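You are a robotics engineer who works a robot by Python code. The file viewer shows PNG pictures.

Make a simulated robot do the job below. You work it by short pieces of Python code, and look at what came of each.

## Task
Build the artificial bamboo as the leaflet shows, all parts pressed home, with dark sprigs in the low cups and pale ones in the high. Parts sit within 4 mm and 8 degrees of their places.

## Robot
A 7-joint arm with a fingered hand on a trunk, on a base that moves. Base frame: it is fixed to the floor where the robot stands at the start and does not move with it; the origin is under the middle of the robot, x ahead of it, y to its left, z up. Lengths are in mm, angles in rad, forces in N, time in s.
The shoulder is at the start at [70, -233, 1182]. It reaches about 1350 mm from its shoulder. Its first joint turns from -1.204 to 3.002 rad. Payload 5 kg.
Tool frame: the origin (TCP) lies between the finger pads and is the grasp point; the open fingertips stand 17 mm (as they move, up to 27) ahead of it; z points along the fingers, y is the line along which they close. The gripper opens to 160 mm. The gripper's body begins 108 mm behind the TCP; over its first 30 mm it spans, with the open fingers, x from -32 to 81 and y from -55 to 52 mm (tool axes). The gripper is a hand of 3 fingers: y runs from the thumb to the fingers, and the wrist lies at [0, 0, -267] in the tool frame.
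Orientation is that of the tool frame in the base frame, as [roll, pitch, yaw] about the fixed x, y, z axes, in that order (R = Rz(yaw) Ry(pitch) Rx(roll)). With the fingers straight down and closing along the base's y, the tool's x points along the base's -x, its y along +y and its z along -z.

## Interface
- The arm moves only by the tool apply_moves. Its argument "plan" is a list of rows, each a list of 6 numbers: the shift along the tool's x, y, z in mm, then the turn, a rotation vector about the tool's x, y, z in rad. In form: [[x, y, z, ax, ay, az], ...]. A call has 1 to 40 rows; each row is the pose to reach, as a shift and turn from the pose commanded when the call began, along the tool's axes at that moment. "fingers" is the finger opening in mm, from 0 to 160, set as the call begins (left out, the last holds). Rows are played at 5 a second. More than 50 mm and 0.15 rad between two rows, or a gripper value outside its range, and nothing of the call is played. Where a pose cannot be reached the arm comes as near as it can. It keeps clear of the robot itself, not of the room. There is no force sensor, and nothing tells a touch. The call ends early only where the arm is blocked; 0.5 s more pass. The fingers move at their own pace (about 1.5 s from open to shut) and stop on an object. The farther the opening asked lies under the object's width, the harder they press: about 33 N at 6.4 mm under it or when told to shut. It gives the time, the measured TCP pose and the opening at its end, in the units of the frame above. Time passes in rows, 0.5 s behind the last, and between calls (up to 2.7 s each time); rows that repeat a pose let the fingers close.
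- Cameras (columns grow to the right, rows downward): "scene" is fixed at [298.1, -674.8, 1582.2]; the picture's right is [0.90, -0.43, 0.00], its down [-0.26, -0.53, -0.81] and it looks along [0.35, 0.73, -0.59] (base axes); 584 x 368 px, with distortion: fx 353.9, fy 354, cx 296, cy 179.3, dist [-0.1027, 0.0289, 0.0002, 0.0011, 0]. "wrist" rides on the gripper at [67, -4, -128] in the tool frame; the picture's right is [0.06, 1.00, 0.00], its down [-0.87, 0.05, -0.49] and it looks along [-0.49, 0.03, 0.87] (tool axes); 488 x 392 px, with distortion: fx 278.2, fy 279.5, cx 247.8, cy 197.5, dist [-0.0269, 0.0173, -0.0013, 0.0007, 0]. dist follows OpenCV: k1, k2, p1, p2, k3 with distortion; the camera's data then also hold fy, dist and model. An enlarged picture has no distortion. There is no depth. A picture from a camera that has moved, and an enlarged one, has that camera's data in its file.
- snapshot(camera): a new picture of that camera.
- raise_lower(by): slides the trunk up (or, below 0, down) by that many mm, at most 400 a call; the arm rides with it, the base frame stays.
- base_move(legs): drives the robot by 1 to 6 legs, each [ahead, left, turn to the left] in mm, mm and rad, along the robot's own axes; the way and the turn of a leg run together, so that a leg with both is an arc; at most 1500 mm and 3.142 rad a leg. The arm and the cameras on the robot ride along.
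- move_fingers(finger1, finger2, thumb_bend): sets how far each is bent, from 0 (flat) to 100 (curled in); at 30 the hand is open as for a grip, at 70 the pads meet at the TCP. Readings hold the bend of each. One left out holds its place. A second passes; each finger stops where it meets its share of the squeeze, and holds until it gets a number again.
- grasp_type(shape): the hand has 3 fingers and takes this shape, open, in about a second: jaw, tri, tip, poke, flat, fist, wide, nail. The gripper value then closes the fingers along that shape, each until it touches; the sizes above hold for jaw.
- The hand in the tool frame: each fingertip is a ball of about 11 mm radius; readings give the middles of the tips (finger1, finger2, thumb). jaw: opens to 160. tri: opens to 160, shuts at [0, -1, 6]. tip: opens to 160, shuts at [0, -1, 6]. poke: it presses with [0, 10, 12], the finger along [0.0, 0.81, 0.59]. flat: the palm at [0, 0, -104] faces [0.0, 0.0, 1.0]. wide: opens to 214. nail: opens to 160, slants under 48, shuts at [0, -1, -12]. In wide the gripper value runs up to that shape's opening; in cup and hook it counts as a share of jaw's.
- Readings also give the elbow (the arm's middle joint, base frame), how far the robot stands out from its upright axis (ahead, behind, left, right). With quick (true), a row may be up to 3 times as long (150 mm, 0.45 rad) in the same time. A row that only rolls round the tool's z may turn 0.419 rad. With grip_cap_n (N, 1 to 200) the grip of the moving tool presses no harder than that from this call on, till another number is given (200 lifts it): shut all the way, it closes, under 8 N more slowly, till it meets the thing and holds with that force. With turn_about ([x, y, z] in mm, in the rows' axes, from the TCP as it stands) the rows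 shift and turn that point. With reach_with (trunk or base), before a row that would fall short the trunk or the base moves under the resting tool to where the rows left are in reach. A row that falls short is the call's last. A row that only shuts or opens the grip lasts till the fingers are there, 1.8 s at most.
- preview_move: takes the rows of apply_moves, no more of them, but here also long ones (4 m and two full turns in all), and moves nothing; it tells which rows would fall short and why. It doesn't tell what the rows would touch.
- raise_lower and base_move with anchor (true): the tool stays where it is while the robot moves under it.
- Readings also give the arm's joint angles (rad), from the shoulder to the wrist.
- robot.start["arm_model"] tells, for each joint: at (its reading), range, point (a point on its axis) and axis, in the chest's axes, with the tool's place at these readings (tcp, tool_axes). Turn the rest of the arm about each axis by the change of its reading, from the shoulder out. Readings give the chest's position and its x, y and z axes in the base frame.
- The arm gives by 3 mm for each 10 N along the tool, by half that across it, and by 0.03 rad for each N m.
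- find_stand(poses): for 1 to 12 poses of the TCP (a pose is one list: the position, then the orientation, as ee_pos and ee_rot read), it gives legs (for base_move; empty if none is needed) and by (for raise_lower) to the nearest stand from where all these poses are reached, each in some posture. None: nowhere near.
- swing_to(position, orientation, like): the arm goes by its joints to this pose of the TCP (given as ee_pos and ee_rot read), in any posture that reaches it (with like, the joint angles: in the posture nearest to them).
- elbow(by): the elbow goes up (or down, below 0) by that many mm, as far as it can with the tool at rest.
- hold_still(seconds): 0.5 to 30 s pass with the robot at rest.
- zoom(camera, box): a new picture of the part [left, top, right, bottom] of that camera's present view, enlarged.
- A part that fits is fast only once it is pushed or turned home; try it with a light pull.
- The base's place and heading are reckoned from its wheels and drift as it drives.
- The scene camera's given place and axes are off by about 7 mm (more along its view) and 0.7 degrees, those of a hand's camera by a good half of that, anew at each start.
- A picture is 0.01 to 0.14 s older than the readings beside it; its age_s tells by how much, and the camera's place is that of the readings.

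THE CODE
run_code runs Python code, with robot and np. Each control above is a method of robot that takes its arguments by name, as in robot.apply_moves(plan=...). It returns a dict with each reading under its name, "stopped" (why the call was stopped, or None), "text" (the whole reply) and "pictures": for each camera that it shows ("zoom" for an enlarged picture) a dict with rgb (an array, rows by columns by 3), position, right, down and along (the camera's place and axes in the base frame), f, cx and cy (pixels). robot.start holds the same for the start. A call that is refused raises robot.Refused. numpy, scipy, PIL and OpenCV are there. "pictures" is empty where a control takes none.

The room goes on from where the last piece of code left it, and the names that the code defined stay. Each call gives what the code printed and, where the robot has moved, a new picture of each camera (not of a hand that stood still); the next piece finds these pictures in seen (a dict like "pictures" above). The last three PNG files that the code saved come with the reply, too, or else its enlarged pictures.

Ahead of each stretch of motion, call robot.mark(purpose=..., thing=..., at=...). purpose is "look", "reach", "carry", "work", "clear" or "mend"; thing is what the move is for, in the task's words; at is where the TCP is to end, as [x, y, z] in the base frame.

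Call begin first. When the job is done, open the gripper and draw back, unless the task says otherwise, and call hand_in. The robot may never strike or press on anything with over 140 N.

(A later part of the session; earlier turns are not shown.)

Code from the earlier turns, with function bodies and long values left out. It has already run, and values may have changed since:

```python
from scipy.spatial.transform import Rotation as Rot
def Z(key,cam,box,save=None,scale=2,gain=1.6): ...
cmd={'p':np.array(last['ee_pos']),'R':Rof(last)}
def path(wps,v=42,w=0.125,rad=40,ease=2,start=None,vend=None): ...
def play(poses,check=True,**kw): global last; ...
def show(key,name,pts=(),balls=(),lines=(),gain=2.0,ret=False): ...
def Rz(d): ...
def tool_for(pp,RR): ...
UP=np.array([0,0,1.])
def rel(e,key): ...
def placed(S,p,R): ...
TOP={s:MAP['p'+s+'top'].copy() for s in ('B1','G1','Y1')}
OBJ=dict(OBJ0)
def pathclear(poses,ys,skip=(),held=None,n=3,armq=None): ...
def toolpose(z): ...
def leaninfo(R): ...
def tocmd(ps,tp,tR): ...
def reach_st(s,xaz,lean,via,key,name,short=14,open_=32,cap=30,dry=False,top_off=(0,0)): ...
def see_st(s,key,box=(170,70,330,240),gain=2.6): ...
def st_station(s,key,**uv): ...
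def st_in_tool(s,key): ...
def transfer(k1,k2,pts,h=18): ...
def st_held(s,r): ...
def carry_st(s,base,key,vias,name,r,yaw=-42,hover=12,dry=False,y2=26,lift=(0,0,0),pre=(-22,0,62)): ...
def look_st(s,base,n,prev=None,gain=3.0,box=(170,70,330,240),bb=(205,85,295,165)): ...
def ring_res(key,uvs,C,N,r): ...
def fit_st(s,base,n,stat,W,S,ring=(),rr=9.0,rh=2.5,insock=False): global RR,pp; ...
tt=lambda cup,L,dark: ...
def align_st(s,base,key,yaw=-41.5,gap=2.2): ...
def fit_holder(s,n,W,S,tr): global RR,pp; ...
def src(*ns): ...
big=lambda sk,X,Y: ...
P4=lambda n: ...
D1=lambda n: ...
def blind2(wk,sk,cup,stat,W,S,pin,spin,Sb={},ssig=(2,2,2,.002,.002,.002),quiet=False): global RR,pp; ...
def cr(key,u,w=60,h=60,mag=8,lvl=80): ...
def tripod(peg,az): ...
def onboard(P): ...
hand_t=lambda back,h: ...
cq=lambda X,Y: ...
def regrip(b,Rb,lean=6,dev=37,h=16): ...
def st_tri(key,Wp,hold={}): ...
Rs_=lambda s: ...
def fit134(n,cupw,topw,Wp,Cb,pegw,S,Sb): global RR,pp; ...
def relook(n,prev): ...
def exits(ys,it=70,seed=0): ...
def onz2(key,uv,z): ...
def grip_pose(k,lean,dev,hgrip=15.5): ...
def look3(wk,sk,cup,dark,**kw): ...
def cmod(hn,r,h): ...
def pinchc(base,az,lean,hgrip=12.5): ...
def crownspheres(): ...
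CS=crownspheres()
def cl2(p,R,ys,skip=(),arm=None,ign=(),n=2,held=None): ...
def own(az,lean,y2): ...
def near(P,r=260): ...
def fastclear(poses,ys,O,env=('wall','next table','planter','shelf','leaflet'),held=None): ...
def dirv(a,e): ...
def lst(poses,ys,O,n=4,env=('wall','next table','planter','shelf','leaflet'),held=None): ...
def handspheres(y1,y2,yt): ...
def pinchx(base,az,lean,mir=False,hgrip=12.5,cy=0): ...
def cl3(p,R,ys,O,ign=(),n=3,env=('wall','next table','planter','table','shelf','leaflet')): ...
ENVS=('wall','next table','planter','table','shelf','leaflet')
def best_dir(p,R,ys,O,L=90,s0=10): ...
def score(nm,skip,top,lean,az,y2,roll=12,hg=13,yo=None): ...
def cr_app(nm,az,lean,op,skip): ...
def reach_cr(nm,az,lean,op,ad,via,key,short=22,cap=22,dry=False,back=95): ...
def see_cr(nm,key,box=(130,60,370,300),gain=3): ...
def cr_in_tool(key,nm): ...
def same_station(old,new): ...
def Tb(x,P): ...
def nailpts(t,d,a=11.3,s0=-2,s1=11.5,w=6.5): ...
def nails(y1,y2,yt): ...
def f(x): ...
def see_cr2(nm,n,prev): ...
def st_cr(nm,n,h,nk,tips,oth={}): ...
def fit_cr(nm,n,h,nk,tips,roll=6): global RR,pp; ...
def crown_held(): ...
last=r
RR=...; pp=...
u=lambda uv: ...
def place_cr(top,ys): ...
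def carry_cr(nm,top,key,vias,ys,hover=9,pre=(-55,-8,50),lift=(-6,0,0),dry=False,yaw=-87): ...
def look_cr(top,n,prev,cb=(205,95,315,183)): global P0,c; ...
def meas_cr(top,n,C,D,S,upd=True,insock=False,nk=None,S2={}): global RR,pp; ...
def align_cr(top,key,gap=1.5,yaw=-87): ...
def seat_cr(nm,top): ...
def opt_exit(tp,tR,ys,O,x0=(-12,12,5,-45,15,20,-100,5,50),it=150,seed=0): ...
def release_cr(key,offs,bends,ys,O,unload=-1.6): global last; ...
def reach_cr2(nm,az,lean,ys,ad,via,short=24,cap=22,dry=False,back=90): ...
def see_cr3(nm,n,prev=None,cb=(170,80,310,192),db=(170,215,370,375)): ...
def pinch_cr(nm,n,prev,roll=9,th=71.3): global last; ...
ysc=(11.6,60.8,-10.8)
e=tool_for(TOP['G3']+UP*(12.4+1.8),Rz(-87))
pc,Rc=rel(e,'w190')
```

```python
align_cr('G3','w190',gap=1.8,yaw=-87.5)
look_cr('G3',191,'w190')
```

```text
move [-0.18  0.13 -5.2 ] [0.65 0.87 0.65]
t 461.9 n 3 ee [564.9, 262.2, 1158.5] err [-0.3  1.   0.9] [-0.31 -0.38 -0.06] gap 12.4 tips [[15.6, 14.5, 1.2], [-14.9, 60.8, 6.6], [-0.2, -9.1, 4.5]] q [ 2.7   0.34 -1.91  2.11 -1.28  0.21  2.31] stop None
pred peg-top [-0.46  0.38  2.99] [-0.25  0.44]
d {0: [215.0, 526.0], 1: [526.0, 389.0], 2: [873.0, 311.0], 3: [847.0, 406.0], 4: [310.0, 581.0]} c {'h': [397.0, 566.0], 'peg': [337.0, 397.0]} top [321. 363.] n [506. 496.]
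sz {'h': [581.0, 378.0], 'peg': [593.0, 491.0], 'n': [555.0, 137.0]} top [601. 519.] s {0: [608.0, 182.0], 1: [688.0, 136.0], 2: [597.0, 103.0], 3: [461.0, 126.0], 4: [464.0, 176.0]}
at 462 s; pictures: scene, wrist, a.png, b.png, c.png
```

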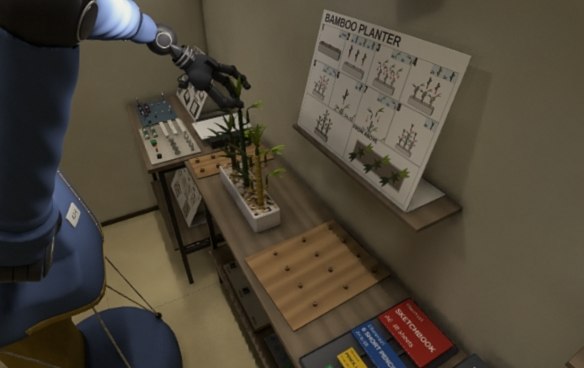

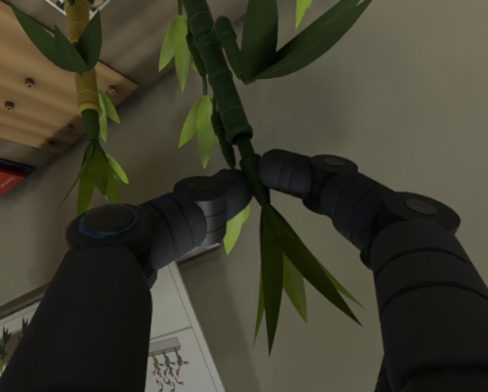

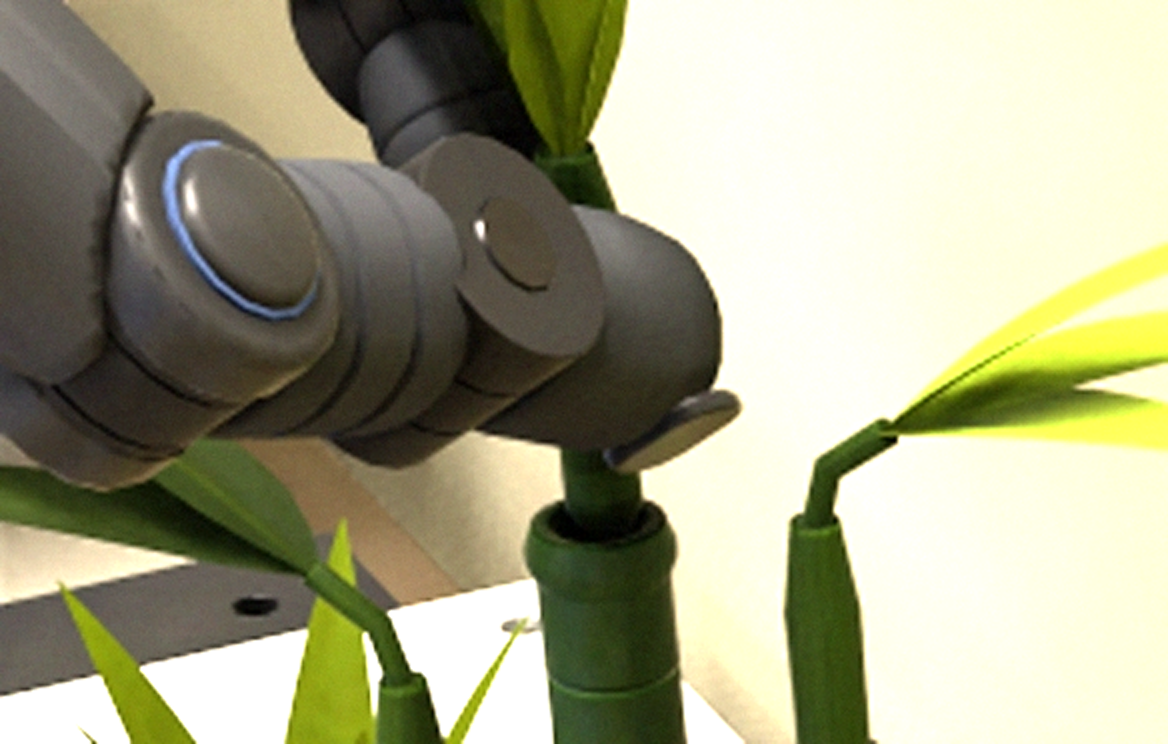

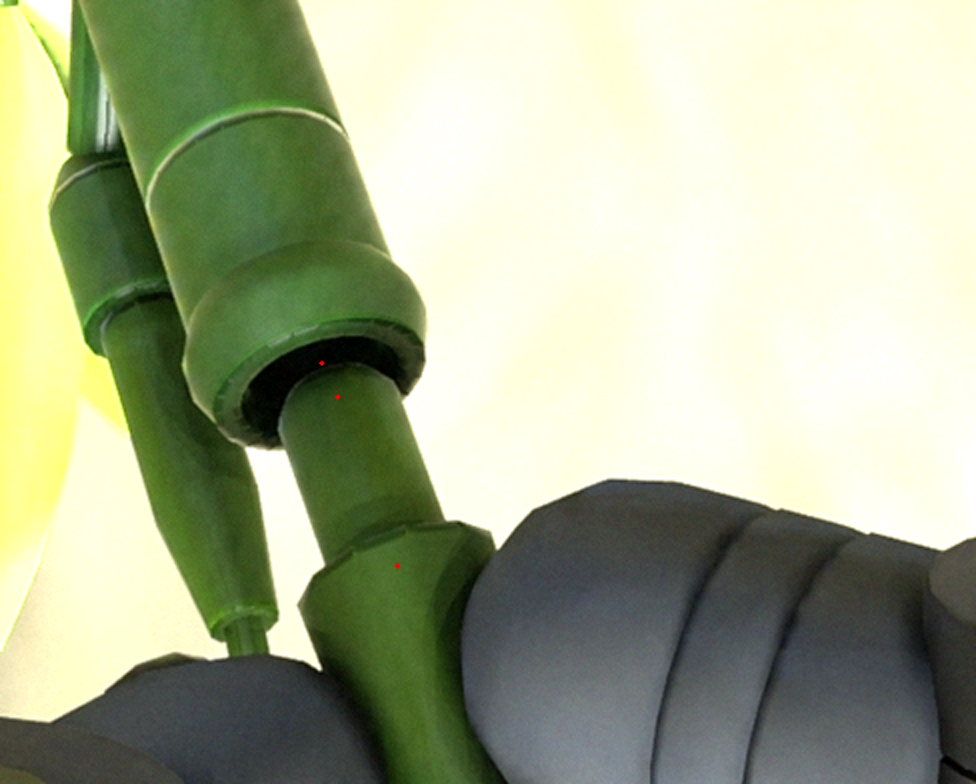

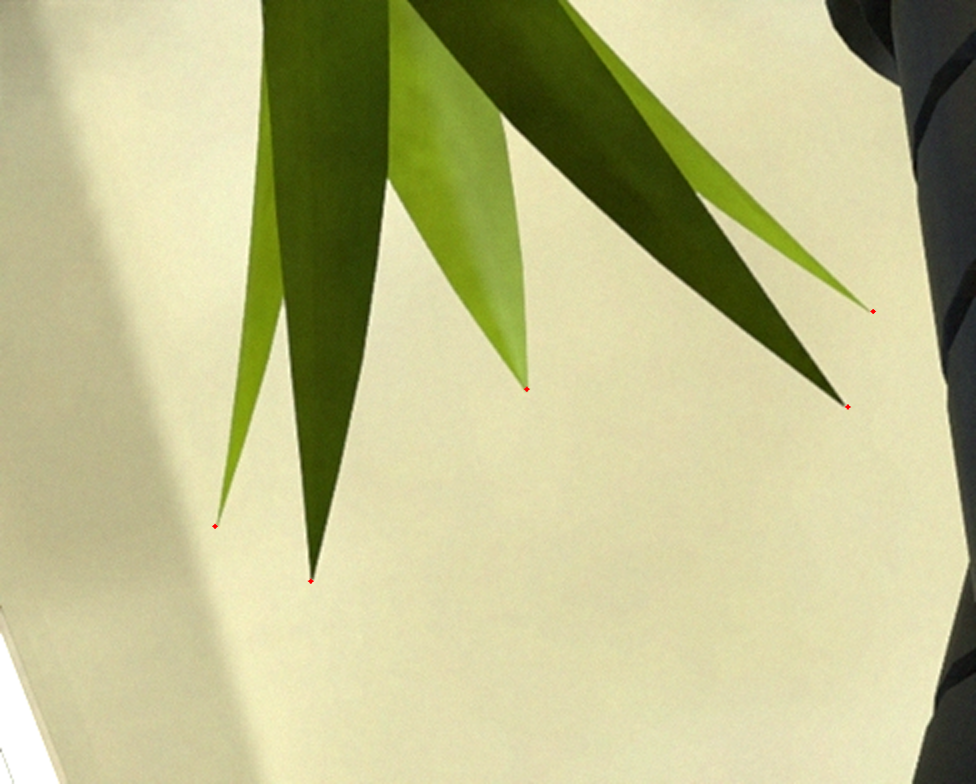

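```python
meas_cr('G3',191,{'top':(320,383),'peg':(338,394),'h':(398,569)},{0:(217,526),1:(527,391),2:(871,312),3:(845,406),4:(312,580)},{'top':(601,521),'peg':(605,513),'n':(564,153)},upd=False)
```

```text
cam [0.48 1.1  0.29] [ 0.01 -0.01  0.02] [0.1, -0.0]
slide 1.7 res [-0.7 -1.7 -0.6  0.8 -1.1  0.1 -0.2 -0.7  0.9 -0.5  1.  -0.2 -0.9  0.1 -0.3 -2.9  1.4  0.1]
tilt [-0.32  0.47] yaw -87.6 peg-top [0.66 0.54 0.96] base-top [ 0.59  0.64 13.36] held [15.36 -0.11 11.47]
at 462 s; pictures: none, as the robot has not moved
```

```python
robot.mark(purpose='work',thing='crown',at=list(toolpose('w191')[0]+[-.55,-.6,-13.4]))
p0=cmd['p']+[-.55,-.6,0];R0=cmd['R']
play([(p0-UP*h,R0) for h in (0.3,2,4.5,7.5)])
look_cr('G3',192,'w191')
```

```text
t 463.1 n 4 ee [563.3, 262.4, 1151.1] err [-1.4  1.8  1. ] [-0.2  -0.33 -0.03] gap 12.3 tips [[15.6, 14.5, 1.2], [-14.9, 60.8, 6.6], [-0.2, -9.1, 4.5]] q [ 2.69  0.34 -1.91  2.12 -1.28  0.2   2.32] stop None
pred peg-top [-1.66  0.08 -6.75] [-0.32  0.47]
d {0: [214.0, 526.0], 1: [527.0, 389.0], 2: [873.0, 311.0], 3: [848.0, 406.0], 4: [310.0, 580.0]} c {'h': [396.0, 565.0], 'peg': [336.0, 396.0]} top [377. 498.] n [506. 495.]
sz {'h': [579.0, 470.0], 'peg': [591.0, 582.0], 'n': [553.0, 231.0]} top [601. 519.] s {0: [607.0, 224.0], 1: [687.0, 177.0], 2: [596.0, 143.0], 3: [460.0, 167.0], 4: [463.0, 218.0]}
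at 463 s; pictures: scene, wrist, a.png, b.png, c.png
```

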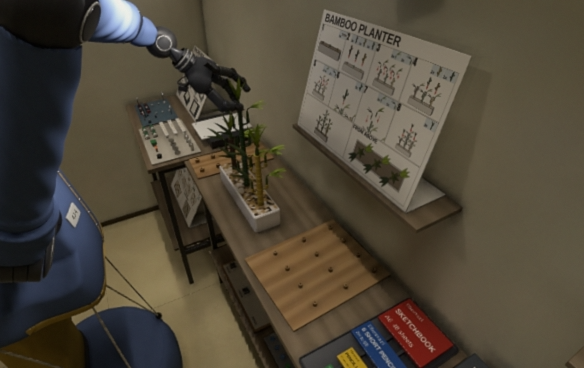

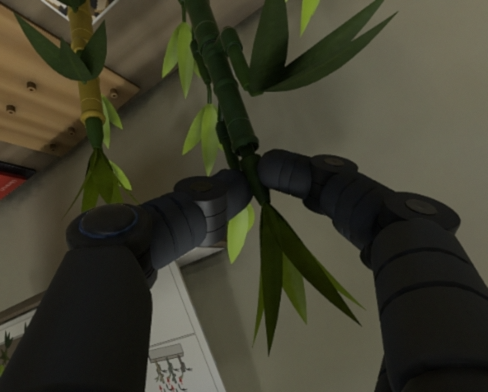

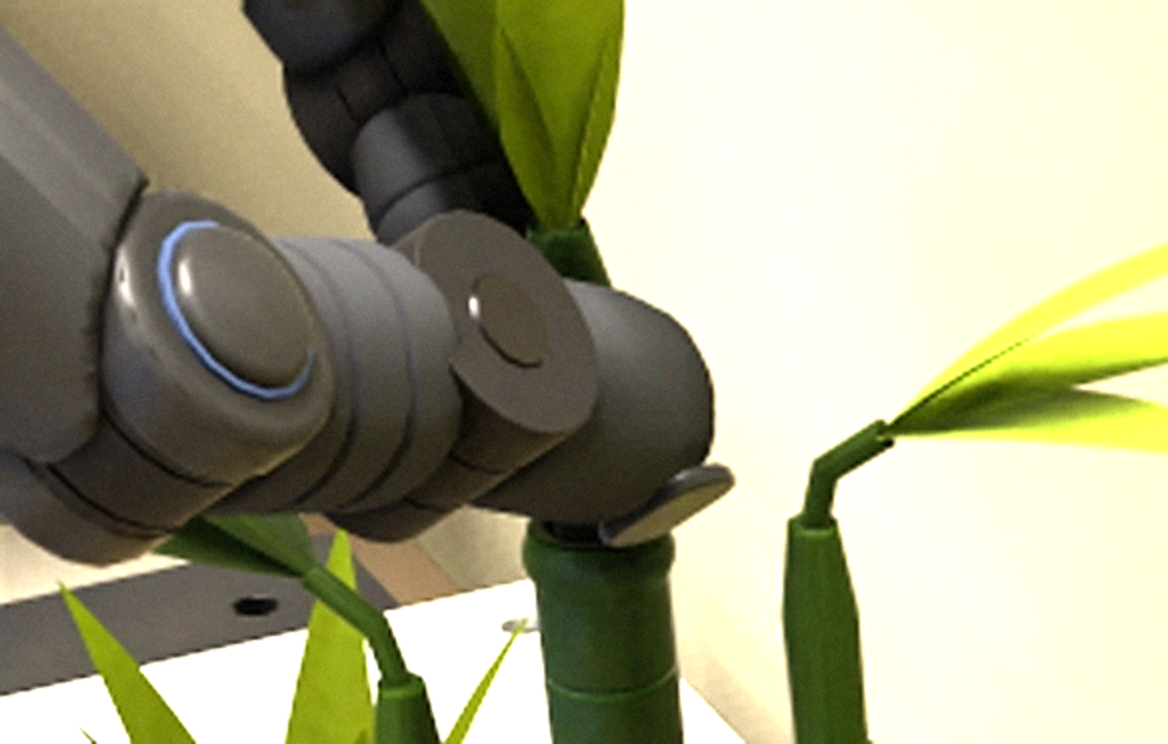

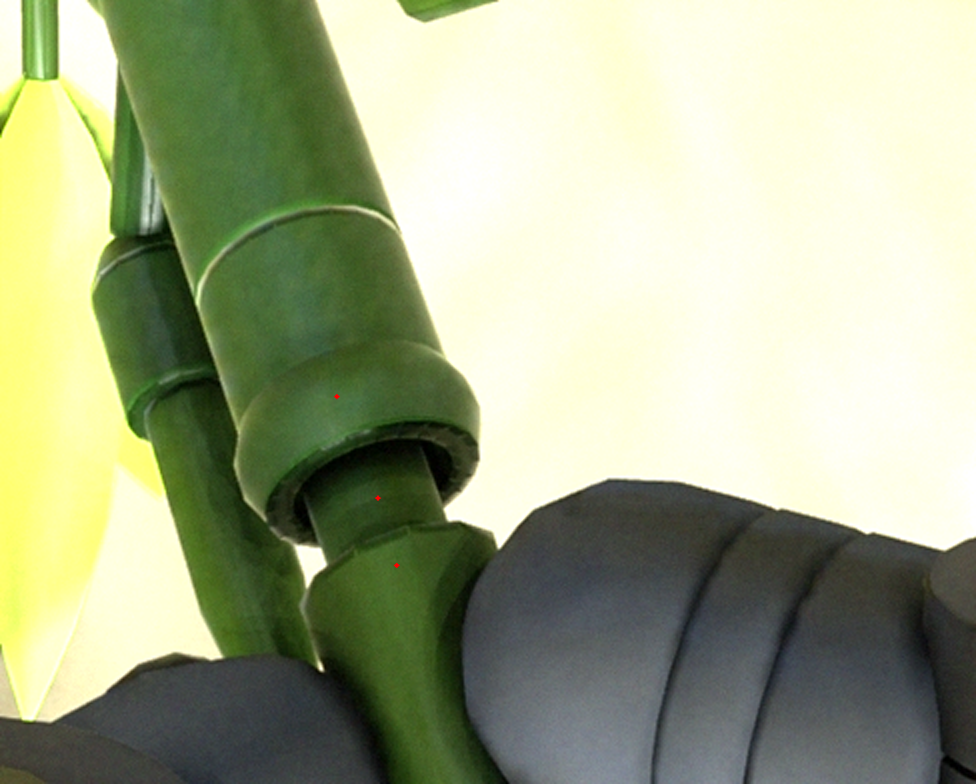

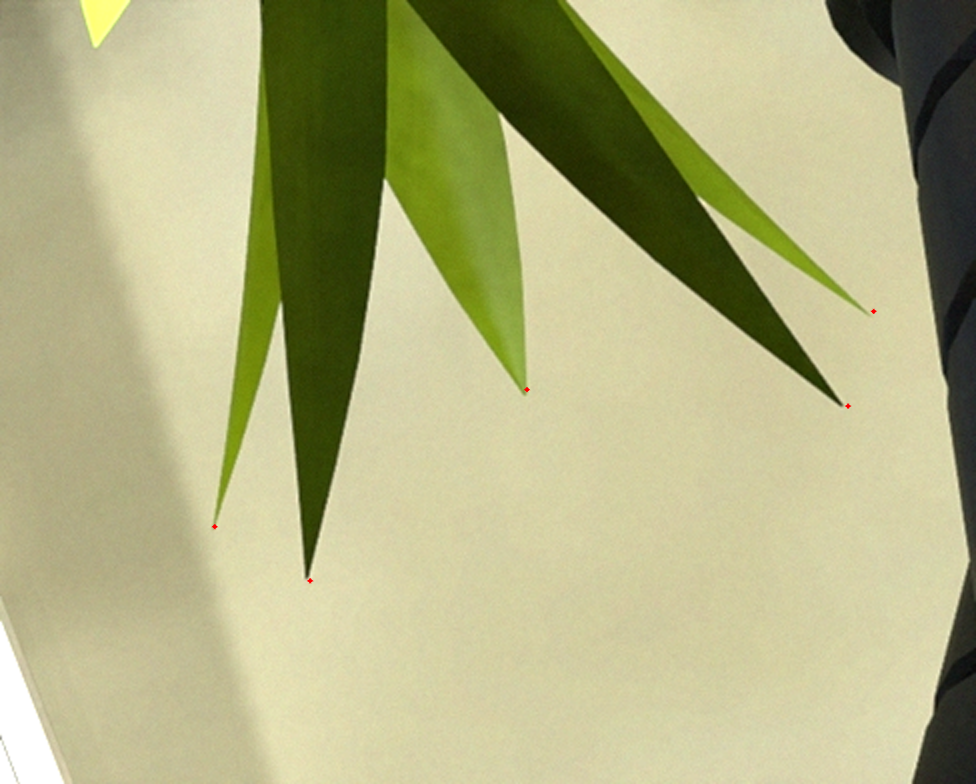

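```python
meas_cr('G3',192,{'top':(373,484),'h':(399,569)},{0:(213,528),1:(525,396),2:(871,316),3:(843,407),4:(307,580)},{'n':(558,228)},upd=False,insock=True)
bh=(pp-TOP['G3'])[2];print(bh)
if 4<bh<8:
    p0=cmd['p']+[.15,0,0];R0=cmd['R'];ZN=p0[2]-bh
    play([(p0-UP*h,R0) for h in (2.2,4.4,bh+.8,bh+2.4,bh+3.4)])
    look_cr('G3',193,'w192')
```

```text
cam [0.8  0.98 0.97] [ 0.   -0.02  0.02] [0.1, 0.0]
slide 2.02 res [-0.3 -0.4 -1.   0.4 -0.  -0.7  0.6 -0.2  0.8 -0.3 -0.9 -0.2  1.3 -1.9 -1.5 -0.3]
tilt [-0.86  0.41] yaw -87.7 peg-top [-0.54 -0.14 -6.06] base-top [-0.73 -0.05  6.34] held [15.08  0.04 11.66]
6.338694971633913
t 464.5 n 5 ee [563.4, 261.9, 1144.3] err [-1.4  1.3  3.9] [-0.02 -0.41 -0.01] gap 12.3 tips [[15.6, 14.5, 1.2], [-14.9, 60.8, 6.6], [0.6, -7.3, 4.6]] q [ 2.68  0.34 -1.91  2.13 -1.28  0.19  2.34] stop None
pred peg-top [  1.27   0.97 -13.63] [-1.04  0.29]
d {0: [211.0, 529.0], 1: [525.0, 394.0], 2: [872.0, 315.0], 3: [845.0, 406.0], 4: [305.0, 580.0]} c {'h': [398.0, 568.0], 'peg': [339.0, 400.0]} top [383. 587.] n [506. 496.]
sz {'h': [608.0, 524.0], 'peg': [621.0, 635.0], 'n': [580.0, 288.0]} top [601. 519.] s {0: [615.0, 251.0], 1: [694.0, 202.0], 2: [604.0, 168.0], 3: [470.0, 194.0], 4: [473.0, 246.0]}
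at 465 s; pictures: scene, wrist, a.png, b.png, c.png
```

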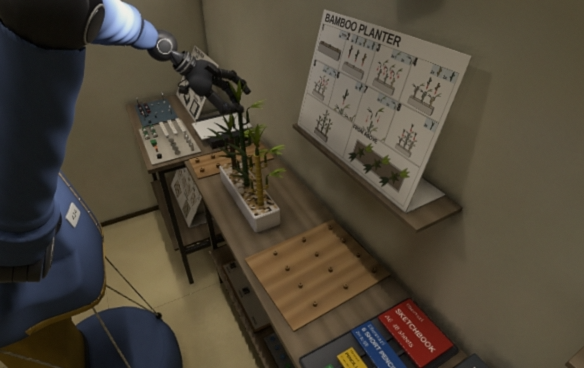

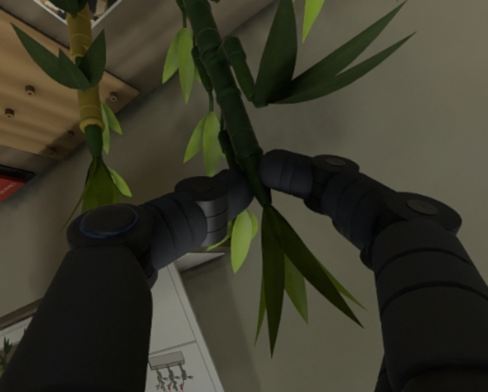

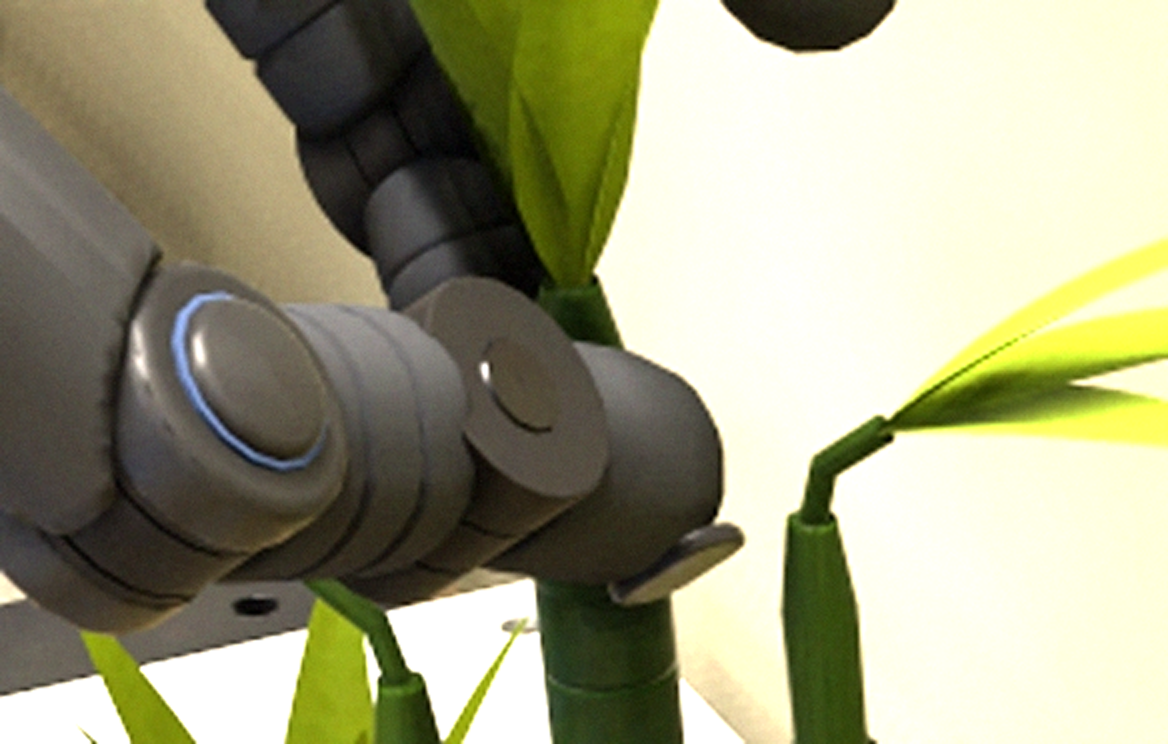

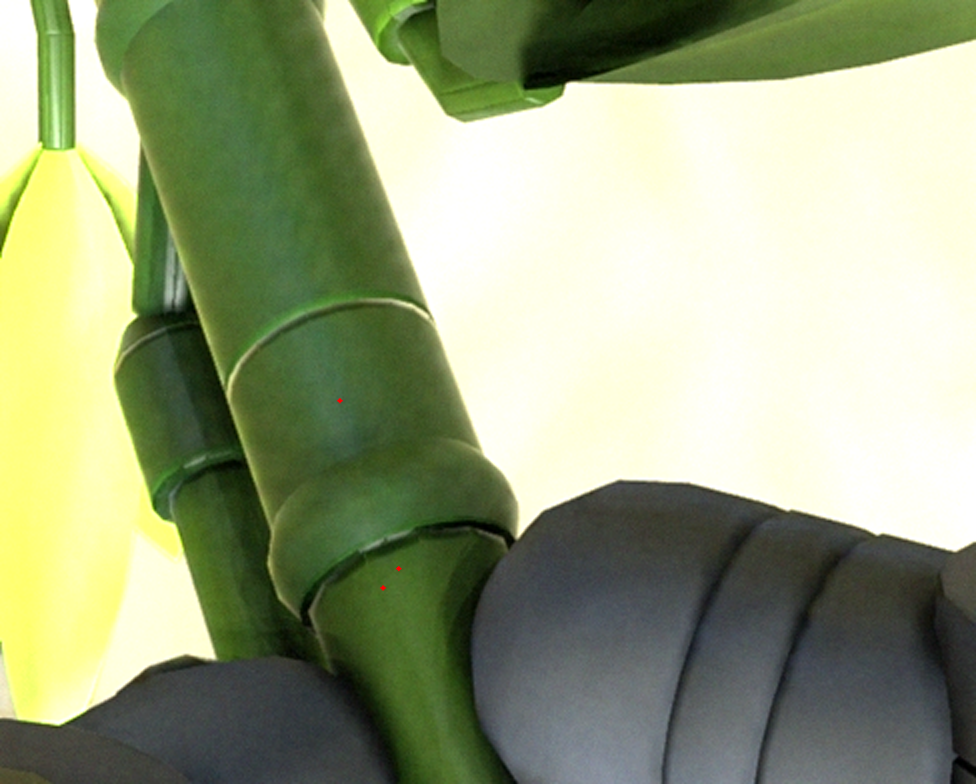

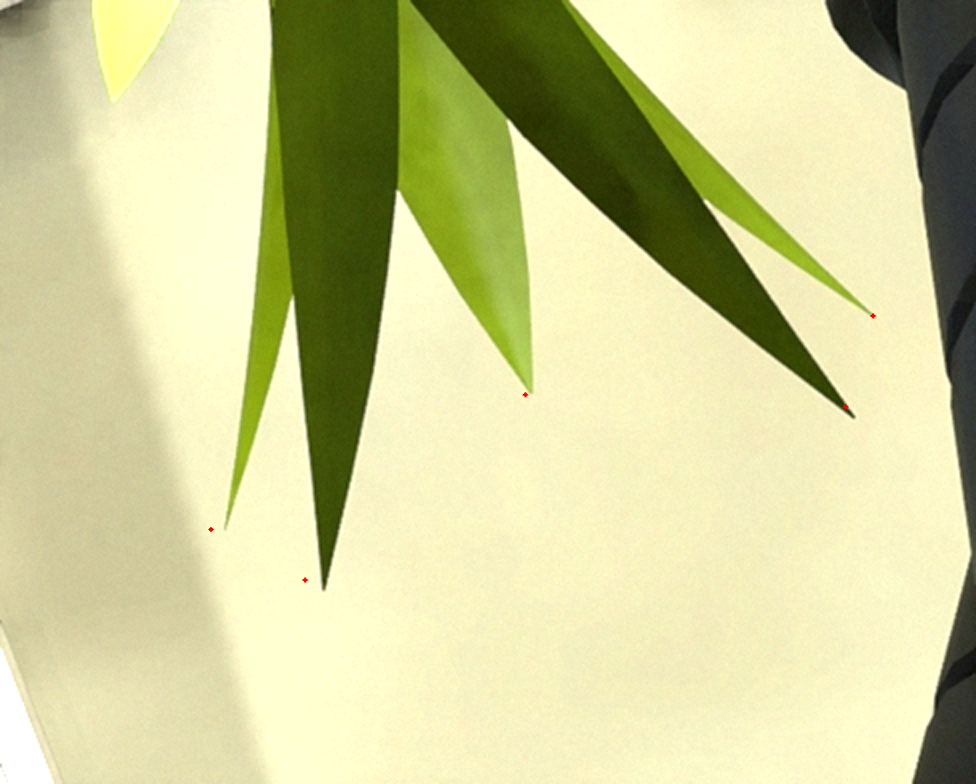

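```python
p0=cmd['p'].copy();R0=cmd['R']
play([(p0+UP*h,R0) for h in (2.5,4.9)])
look_cr('G3',194,'w193')
```

```text
t 465.4 n 2 ee [564.1, 261.4, 1144.9] err [-0.7  0.8 -0.4] [-0.01 -0.19 -0.05] gap 12.3 tips [[15.6, 14.5, 1.2], [-14.9, 60.8, 6.6], [-0.5, -8.3, 3.8]] q [ 2.68  0.34 -1.91  2.13 -1.28  0.19  2.33] stop None
pred peg-top [  2.29  -0.72 -12.42] [-0.88  0.06]
d {0: [211.0, 529.0], 1: [525.0, 394.0], 2: [872.0, 315.0], 3: [845.0, 406.0], 4: [305.0, 580.0]} c {'h': [398.0, 568.0], 'peg': [339.0, 400.0]} top [395. 552.] n [506. 496.]
sz {'h': [623.0, 518.0], 'peg': [635.0, 629.0], 'n': [596.0, 281.0]} top [601. 519.] s {0: [623.0, 249.0], 1: [702.0, 199.0], 2: [611.0, 165.0], 3: [477.0, 190.0], 4: [480.0, 243.0]}
at 465 s; pictures: scene, wrist, a.png, b.png, c.png
```

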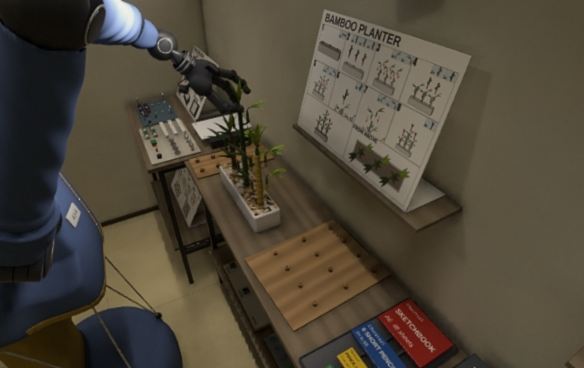

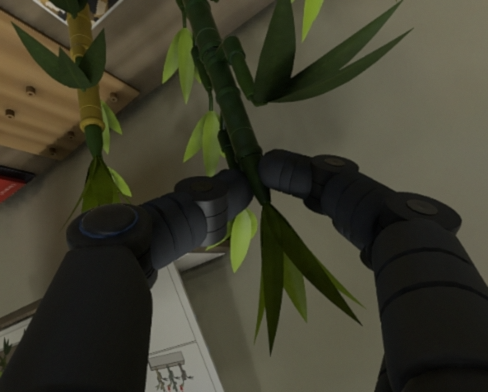

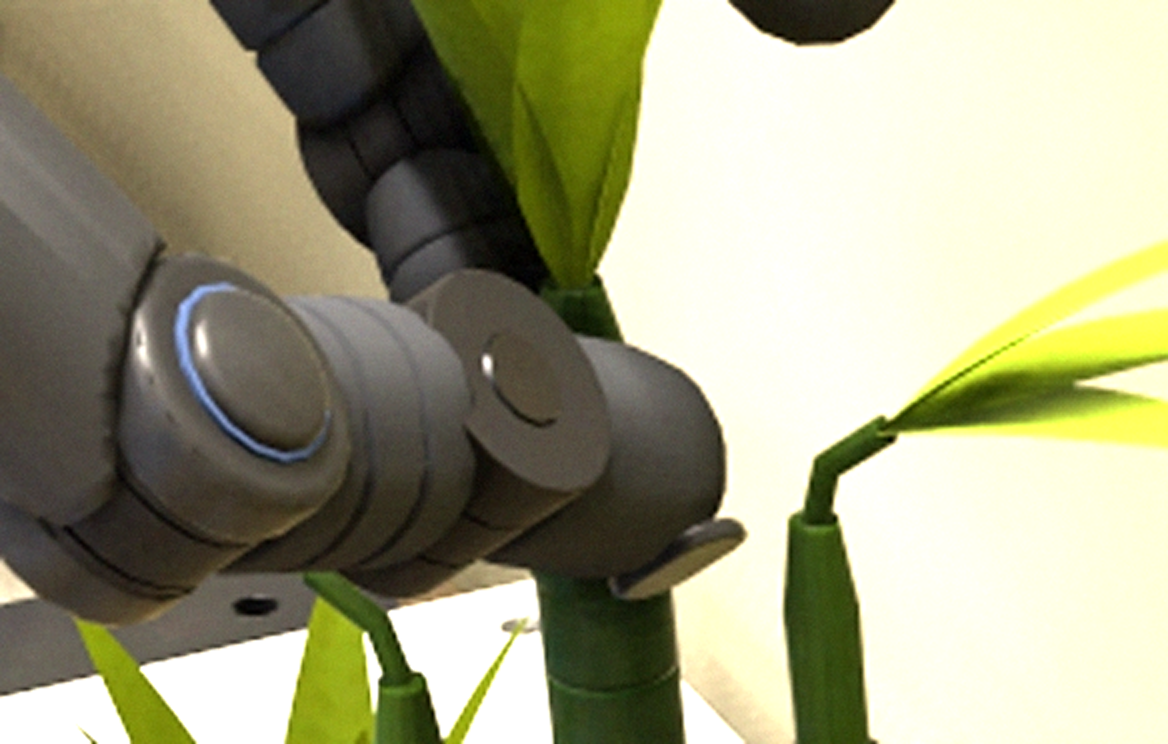

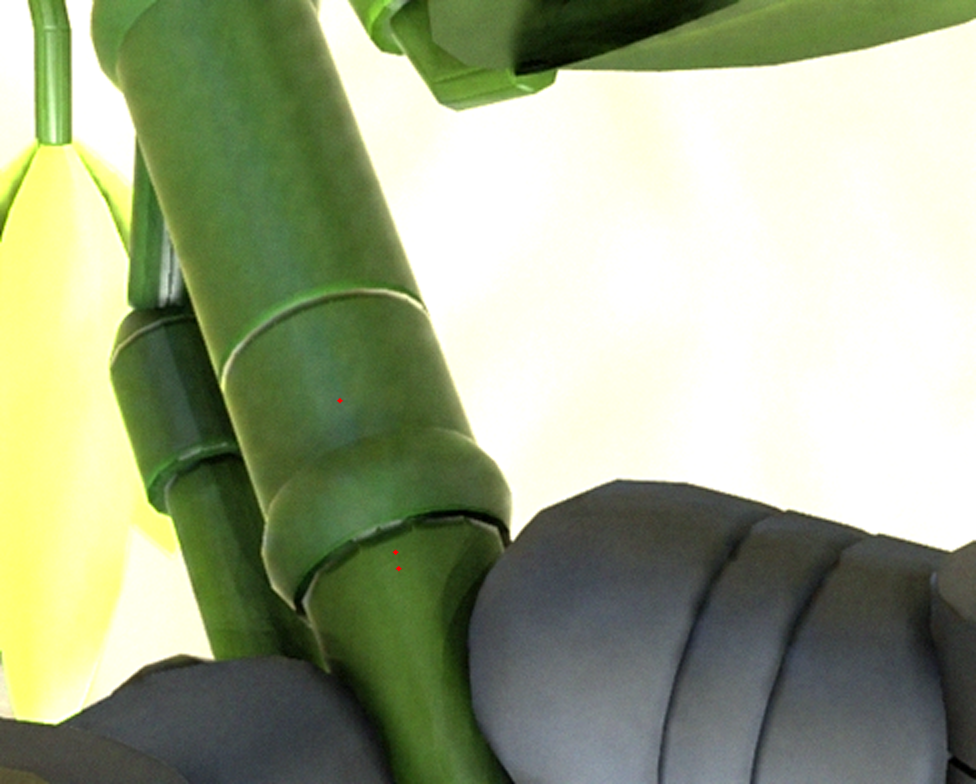

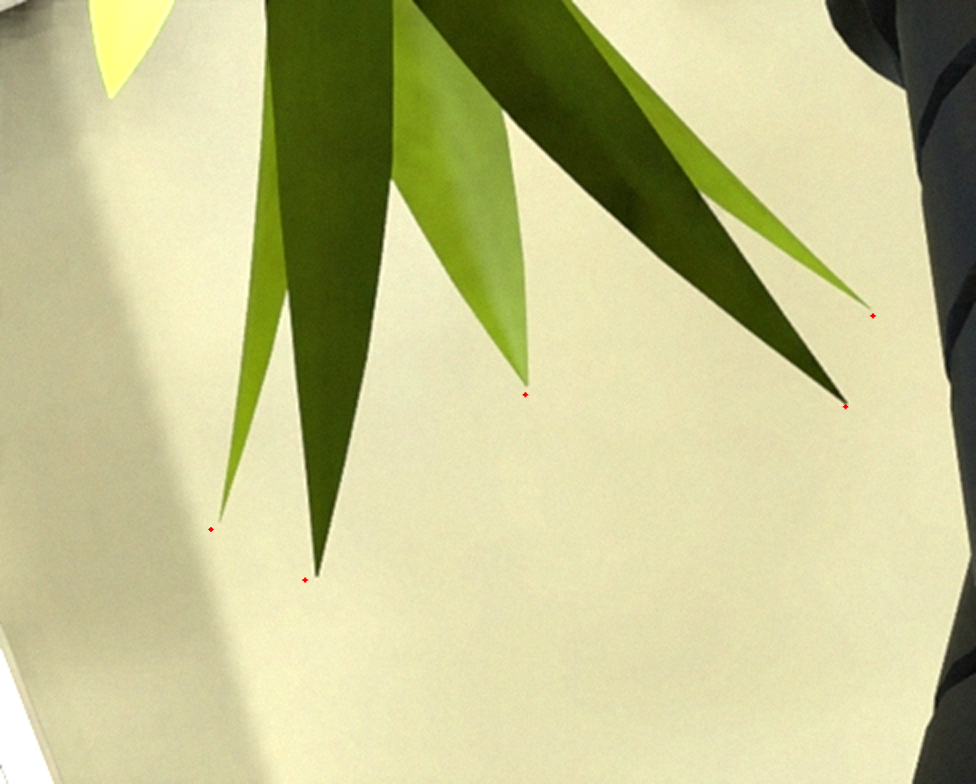

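```python
meas_cr('G3',194,{'top':(401,562),'h':(402,564)},{0:(219,523),1:(528,386),2:(872,309),3:(848,405),4:(317,577)},{'n':(572,286)},upd=False,insock=True)
OBJ['C3']=placed(CS,pp,RR)
tp,tR=toolpose('w194');O=near(TOP['G3'],200);print(list(O),tp,leaninfo(tR))
ys=(26,60.8,-25.5)
for y_ in [(26,60.8,-25.5),(20,60.8,-17)]:
    print(y_,lst([(tp,tR)],y_,O,n=6,env=ENVS));print(best_dir(tp,tR,y_,O))
for offs in ([(-15,15,18),(-45,35,45),(-120,45,60)],[(-18,12,16),(-50,28,42),(-120,35,60)],[(-14,16,20),(-40,40,50),(-120,55,65)]):
    W=[(tp+np.array(o,float),tR,v) for o,v in zip(offs,(14,30,40))]
    ps=path(W,start=(tp,tR),v=5,ease=3)
    print(offs)
    for p_,R_ in ps[:7]: print((p_-tp).round(0),lst([(p_,R_)],ys,O,n=3,env=ENVS))
```

```text
cam [0.42 0.95 0.34] [ 0.01 -0.01  0.01] [0.1, 0.0]
slide 0.01 res [-0.8 -0.7 -0.8 -0.2 -0.3 -0.2  0.6 -0.4  0.9 -0.5 -1.   0.3  1.2 -2.5 -0.6 -0. ]
tilt [-0.08  0.03] yaw -87.7 peg-top [ -0.25  -0.   -12.28] base-top [-0.27  0.    0.12] held [15.5   0.12 11.58]
['p2', 'p3', 'd1', 'd2', 'd3', 'p5', 'p6', 'd4', 'd5', 'B1', 'G1', 'G2', 'Y2', 'G3', 'p1', 'C1', 'C2', 'C3'] [ 566.14  261.42 1145.57] (43, 175)
(26, 60.8, -25.5) [(4.2, 'f2', 'C3'), (6.9, 'f1', 'C3'), (11.0, 'f1', 'G3'), (13.4, 'th', 'G3'), (13.7, 'th', 'C3'), (15.3, 'th', 'p2')]
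[([(10.6, 'f1', 'C3'), (11.3, 'f2', 'C3')], 150, 30), ([(10.2, 'f1', 'C3'), (12.0, 'f2', 'C3')], 150, 45)]
(20, 60.8, -17) [(1.2, 'f1', 'C3'), (4.2, 'f2', 'C3'), (5.4, 'f1', 'G3'), (6.0, 'th', 'C3'), (7.5, 'th', 'G3'), (9.8, 'th', 'p2')]
[([(4.7, 'th', 'C3'), (4.9, 'f1', 'C3')], 150, 45), ([(4.3, 'th', 'C3'), (5.5, 'f1', 'C3')], 150, 30)]
[(-15, 15, 18), (-45, 35, 45), (-120, 45, 60)]
[-1.  1.  1.] [(5.8, 'f2', 'C3'), (7.8, 'f1', 'C3'), (12.4, 'f1', 'G3')]
[-4.  4.  5.] [(10.7, 'th', 'C3'), (10.8, 'f1', 'C3'), (11.1, 'f2', 'C3')]
[-11.  11.  13.] [(10.2, 'th', 'C3'), (16.2, 'th', 'G3'), (17.6, 'f1', 'C3')]
[-24.  20.  25.] [(16.0, 'th', 'C3'), (23.5, 'f1', 'd2'), (24.1, 'f2', 'C3')]
[-43.  29.  37.] [(23.0, 'f1', 'd2'), (27.9, 'th', 'C3'), (32.1, 'f2', 'C3')]
[-71.  37.  48.] [(25.7, 'f1', 'd2'), (38.5, 'f2', 'C3'), (44.1, 'th', 'd2')]
[-97.  42.  55.] [(36.1, 'f1', 'd2'), (54.9, 'f2', 'C3'), (57.8, 'th', 'd2')]
[(-18, 12, 16), (-50, 28, 42), (-120, 35, 60)]
[-1.  1.  1.] [(5.5, 'f2', 'C3'), (7.5, 'f1', 'C3'), (12.1, 'f1', 'G3')]
[-5.  3.  5.] [(9.8, 'f1', 'C3'), (10.1, 'f2', 'C3'), (11.9, 'th', 'C3')]
[-13.   8.  11.] [(12.8, 'th', 'C3'), (16.0, 'f1', 'C3'), (17.5, 'th', 'G3')]
[-26.  16.  22.] [(19.7, 'f1', 'd2'), (20.5, 'th', 'C3'), (21.1, 'f2', 'C3')]
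[-47.  23.  35.] [(19.4, 'f1', 'd2'), (25.9, 'f2', 'C3'), (32.9, 'th', 'C3')]
[-75.  29.  47.] [(25.0, 'f1', 'd2'), (31.9, 'f2', 'C3'), (49.8, 'th', 'd2')]
[-99.  33.  55.] [(36.5, 'f1', 'd2'), (48.5, 'f2', 'C3'), (61.4, 'f2', 'd2')]
[(-14, 16, 20), (-40, 40, 50), (-120, 55, 65)]
[-1.  1.  2.] [(6.0, 'f2', 'C3'), (7.9, 'f1', 'C3'), (12.6, 'f1', 'G3')]
[-4.  5.  6.] [(10.3, 'th', 'C3'), (11.3, 'f1', 'C3'), (11.8, 'f2', 'C3')]
[-11.  12.  15.] [(9.2, 'th', 'C3'), (16.4, 'th', 'G3'), (18.1, 'f1', 'C3')]
[-21.  22.  28.] [(12.4, 'th', 'C3'), (25.1, 'f2', 'C3'), (25.5, 'f1', 'C3')]
[-41.  34.  42.] [(24.1, 'th', 'C3'), (28.7, 'f1', 'd2'), (34.7, 'th', 'd2')]
[-69.  44.  54.] [(31.1, 'f1', 'd2'), (42.2, 'th', 'd2'), (45.1, 'f2', 'C3')]
[-96.  51.  61.] [(41.3, 'f1', 'd2'), (55.2, 'th', 'd2'), (62.4, 'f2', 'C3')]
at 465 s; pictures: none, as the robot has not moved
```

```python
offs=[(-16,13,17),(-46,32,44),(-125,40,60)]
W=[(tp+np.array(o,float),tR,v) for o,v in zip(offs,(14,30,40))]
cl=pathclear(path(W,start=(tp,tR),v=5,ease=3)[1:],ys,n=5,armq=np.array(last['joint angles']));print(cl)
ok=release_cr('w194',offs,(62,45,63),ys,O,unload=-1.3)
if not ok and last['fingertips'][0][1]>18.5 and last['fingertips'][2][1]<-15.5:
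    r=play(tocmd(path(W,start=(tp,tR)),tp,tR),grip_cap_n=22);print(r['bend'])
```

```text
[(10.4, 'f1', 'C3'), (10.8, 'f2', 'C3'), (11.3, 'th', 'C3'), (13.4, 'th', 'G3'), (16.5, 'f1', 'G3')]
[(10.4, 'f1', 'C3'), (10.8, 'f2', 'C3'), (11.3, 'th', 'C3'), (13.4, 'th', 'G3'), (16.5, 'f1', 'G3')]
t 466.1 n 1 ee [563.2, 262.5, 1146.9] err [-1.6  1.9  2.9] [ 0.16 -0.35  0.  ] gap 13.6 tips [[15.4, 11.9, 0.7], [-14.9, 60.8, 6.6], [0.1, -13.0, 4.7]] q [ 2.69  0.34 -1.91  2.13 -1.27  0.19  2.33] stop None
[67.0, 45.0, 66.0] [[14.5, 20.7, 2.7], [-14.9, 60.8, 6.6], [0.7, -19.0, 4.3]]
FINGERS NOT OPEN
t 469.5 n 8 ee [437.2, 300.9, 1204.6] err [-2.6  0.3  0.6] [ 0.13 -0.25  0.05] gap 39.9 tips [[15.5, 27.5, 6.2], [-14.9, 60.8, 6.6], [1.0, -25.8, 4.9]] q [ 2.84  0.3  -1.74  2.18 -1.33  0.42  2.46] stop None
[62.0, 45.0, 63.0]
at 469 s; pictures: scene, wrist
```

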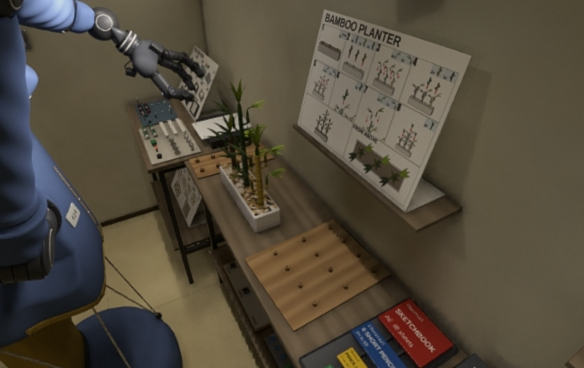

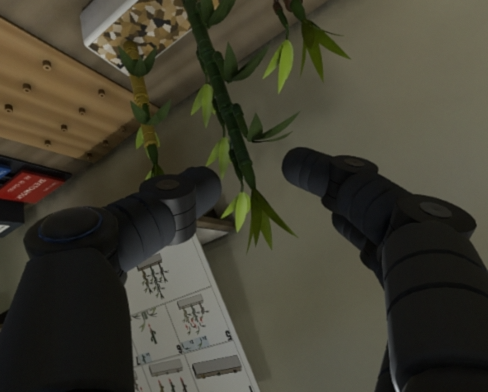

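```python
Z('sF','scene',[165,70,325,240]);show('sF','a.png',gain=3)
Z('sL','scene',[295,5,475,215]);show('sL','b.png',gain=1.6)
Z('wF','wrist',[100,0,380,260]);show('wF','c.png',gain=3)
```

```text
at 469 s; pictures: a.png, b.png, c.png
```

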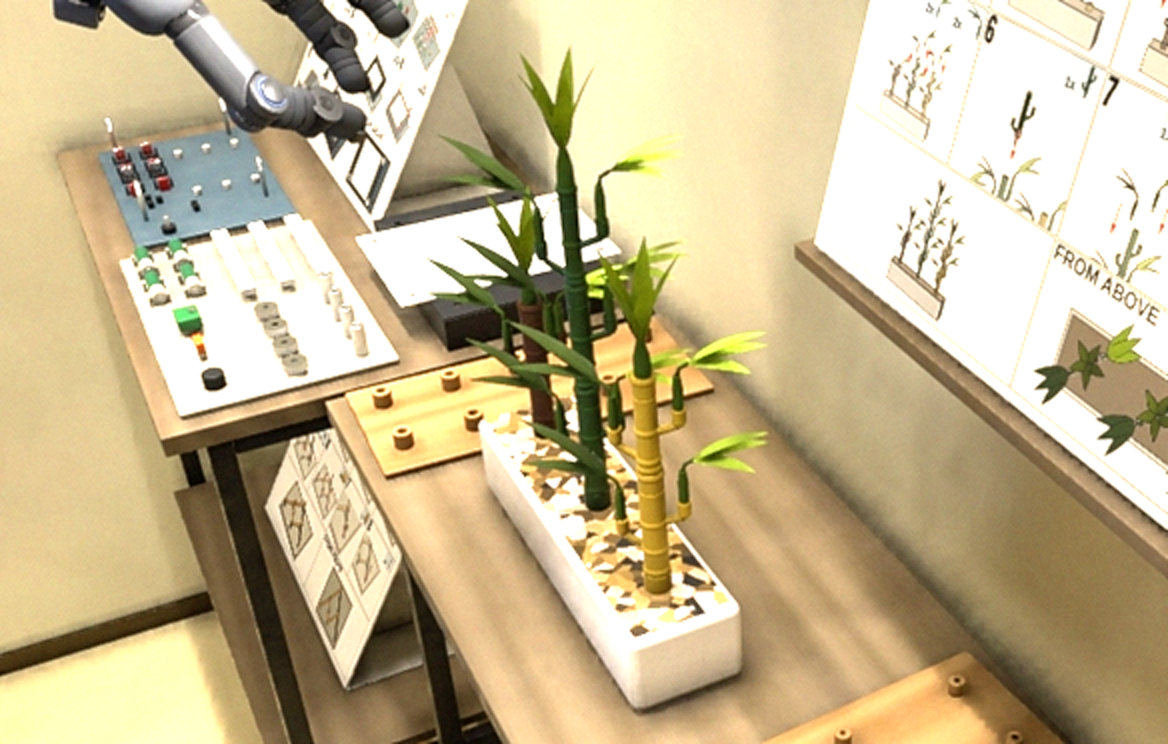

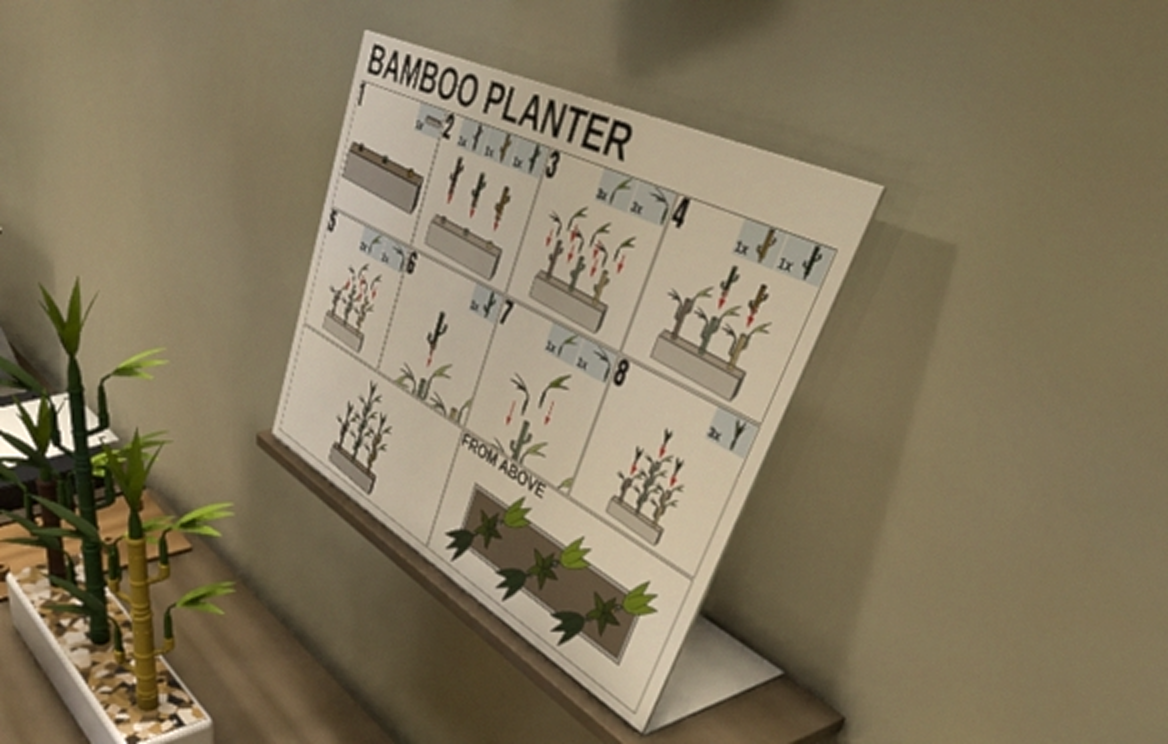

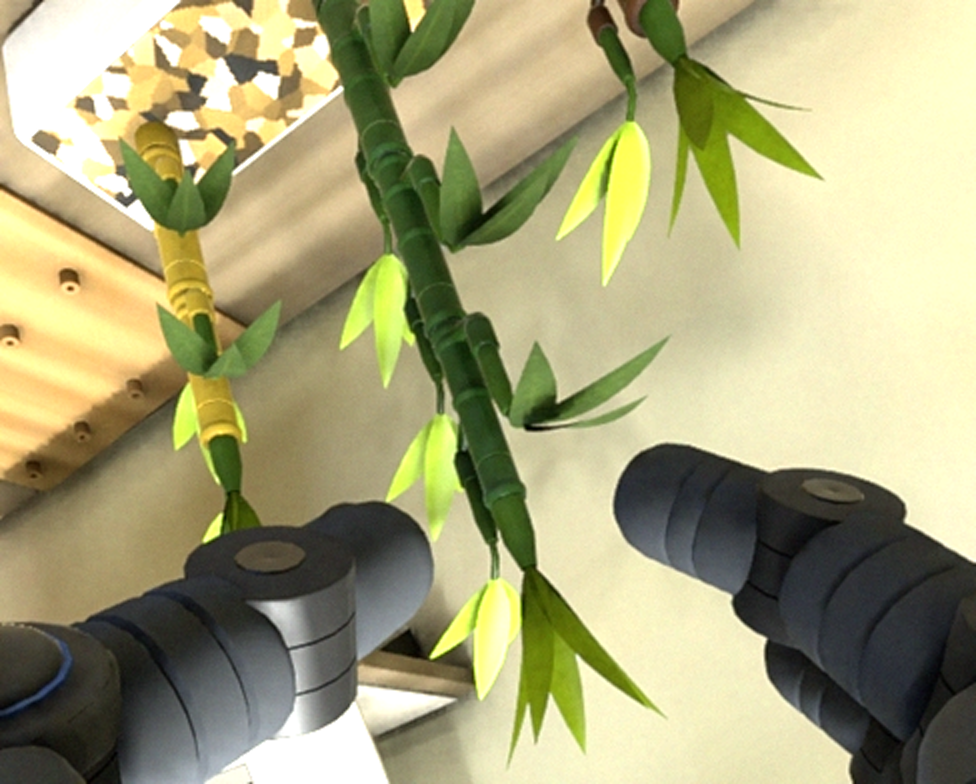

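```python
Z('sA','scene',[205,75,285,135]);show('sA','a.png',gain=3.6)
Z('sB','scene',[212,125,292,180]);show('sB','b.png',gain=3.6)
Z('sC','scene',[212,160,292,215]);show('sC','c.png',gain=3.4)
```

```text
at 469 s; pictures: a.png, b.png, c.png
```

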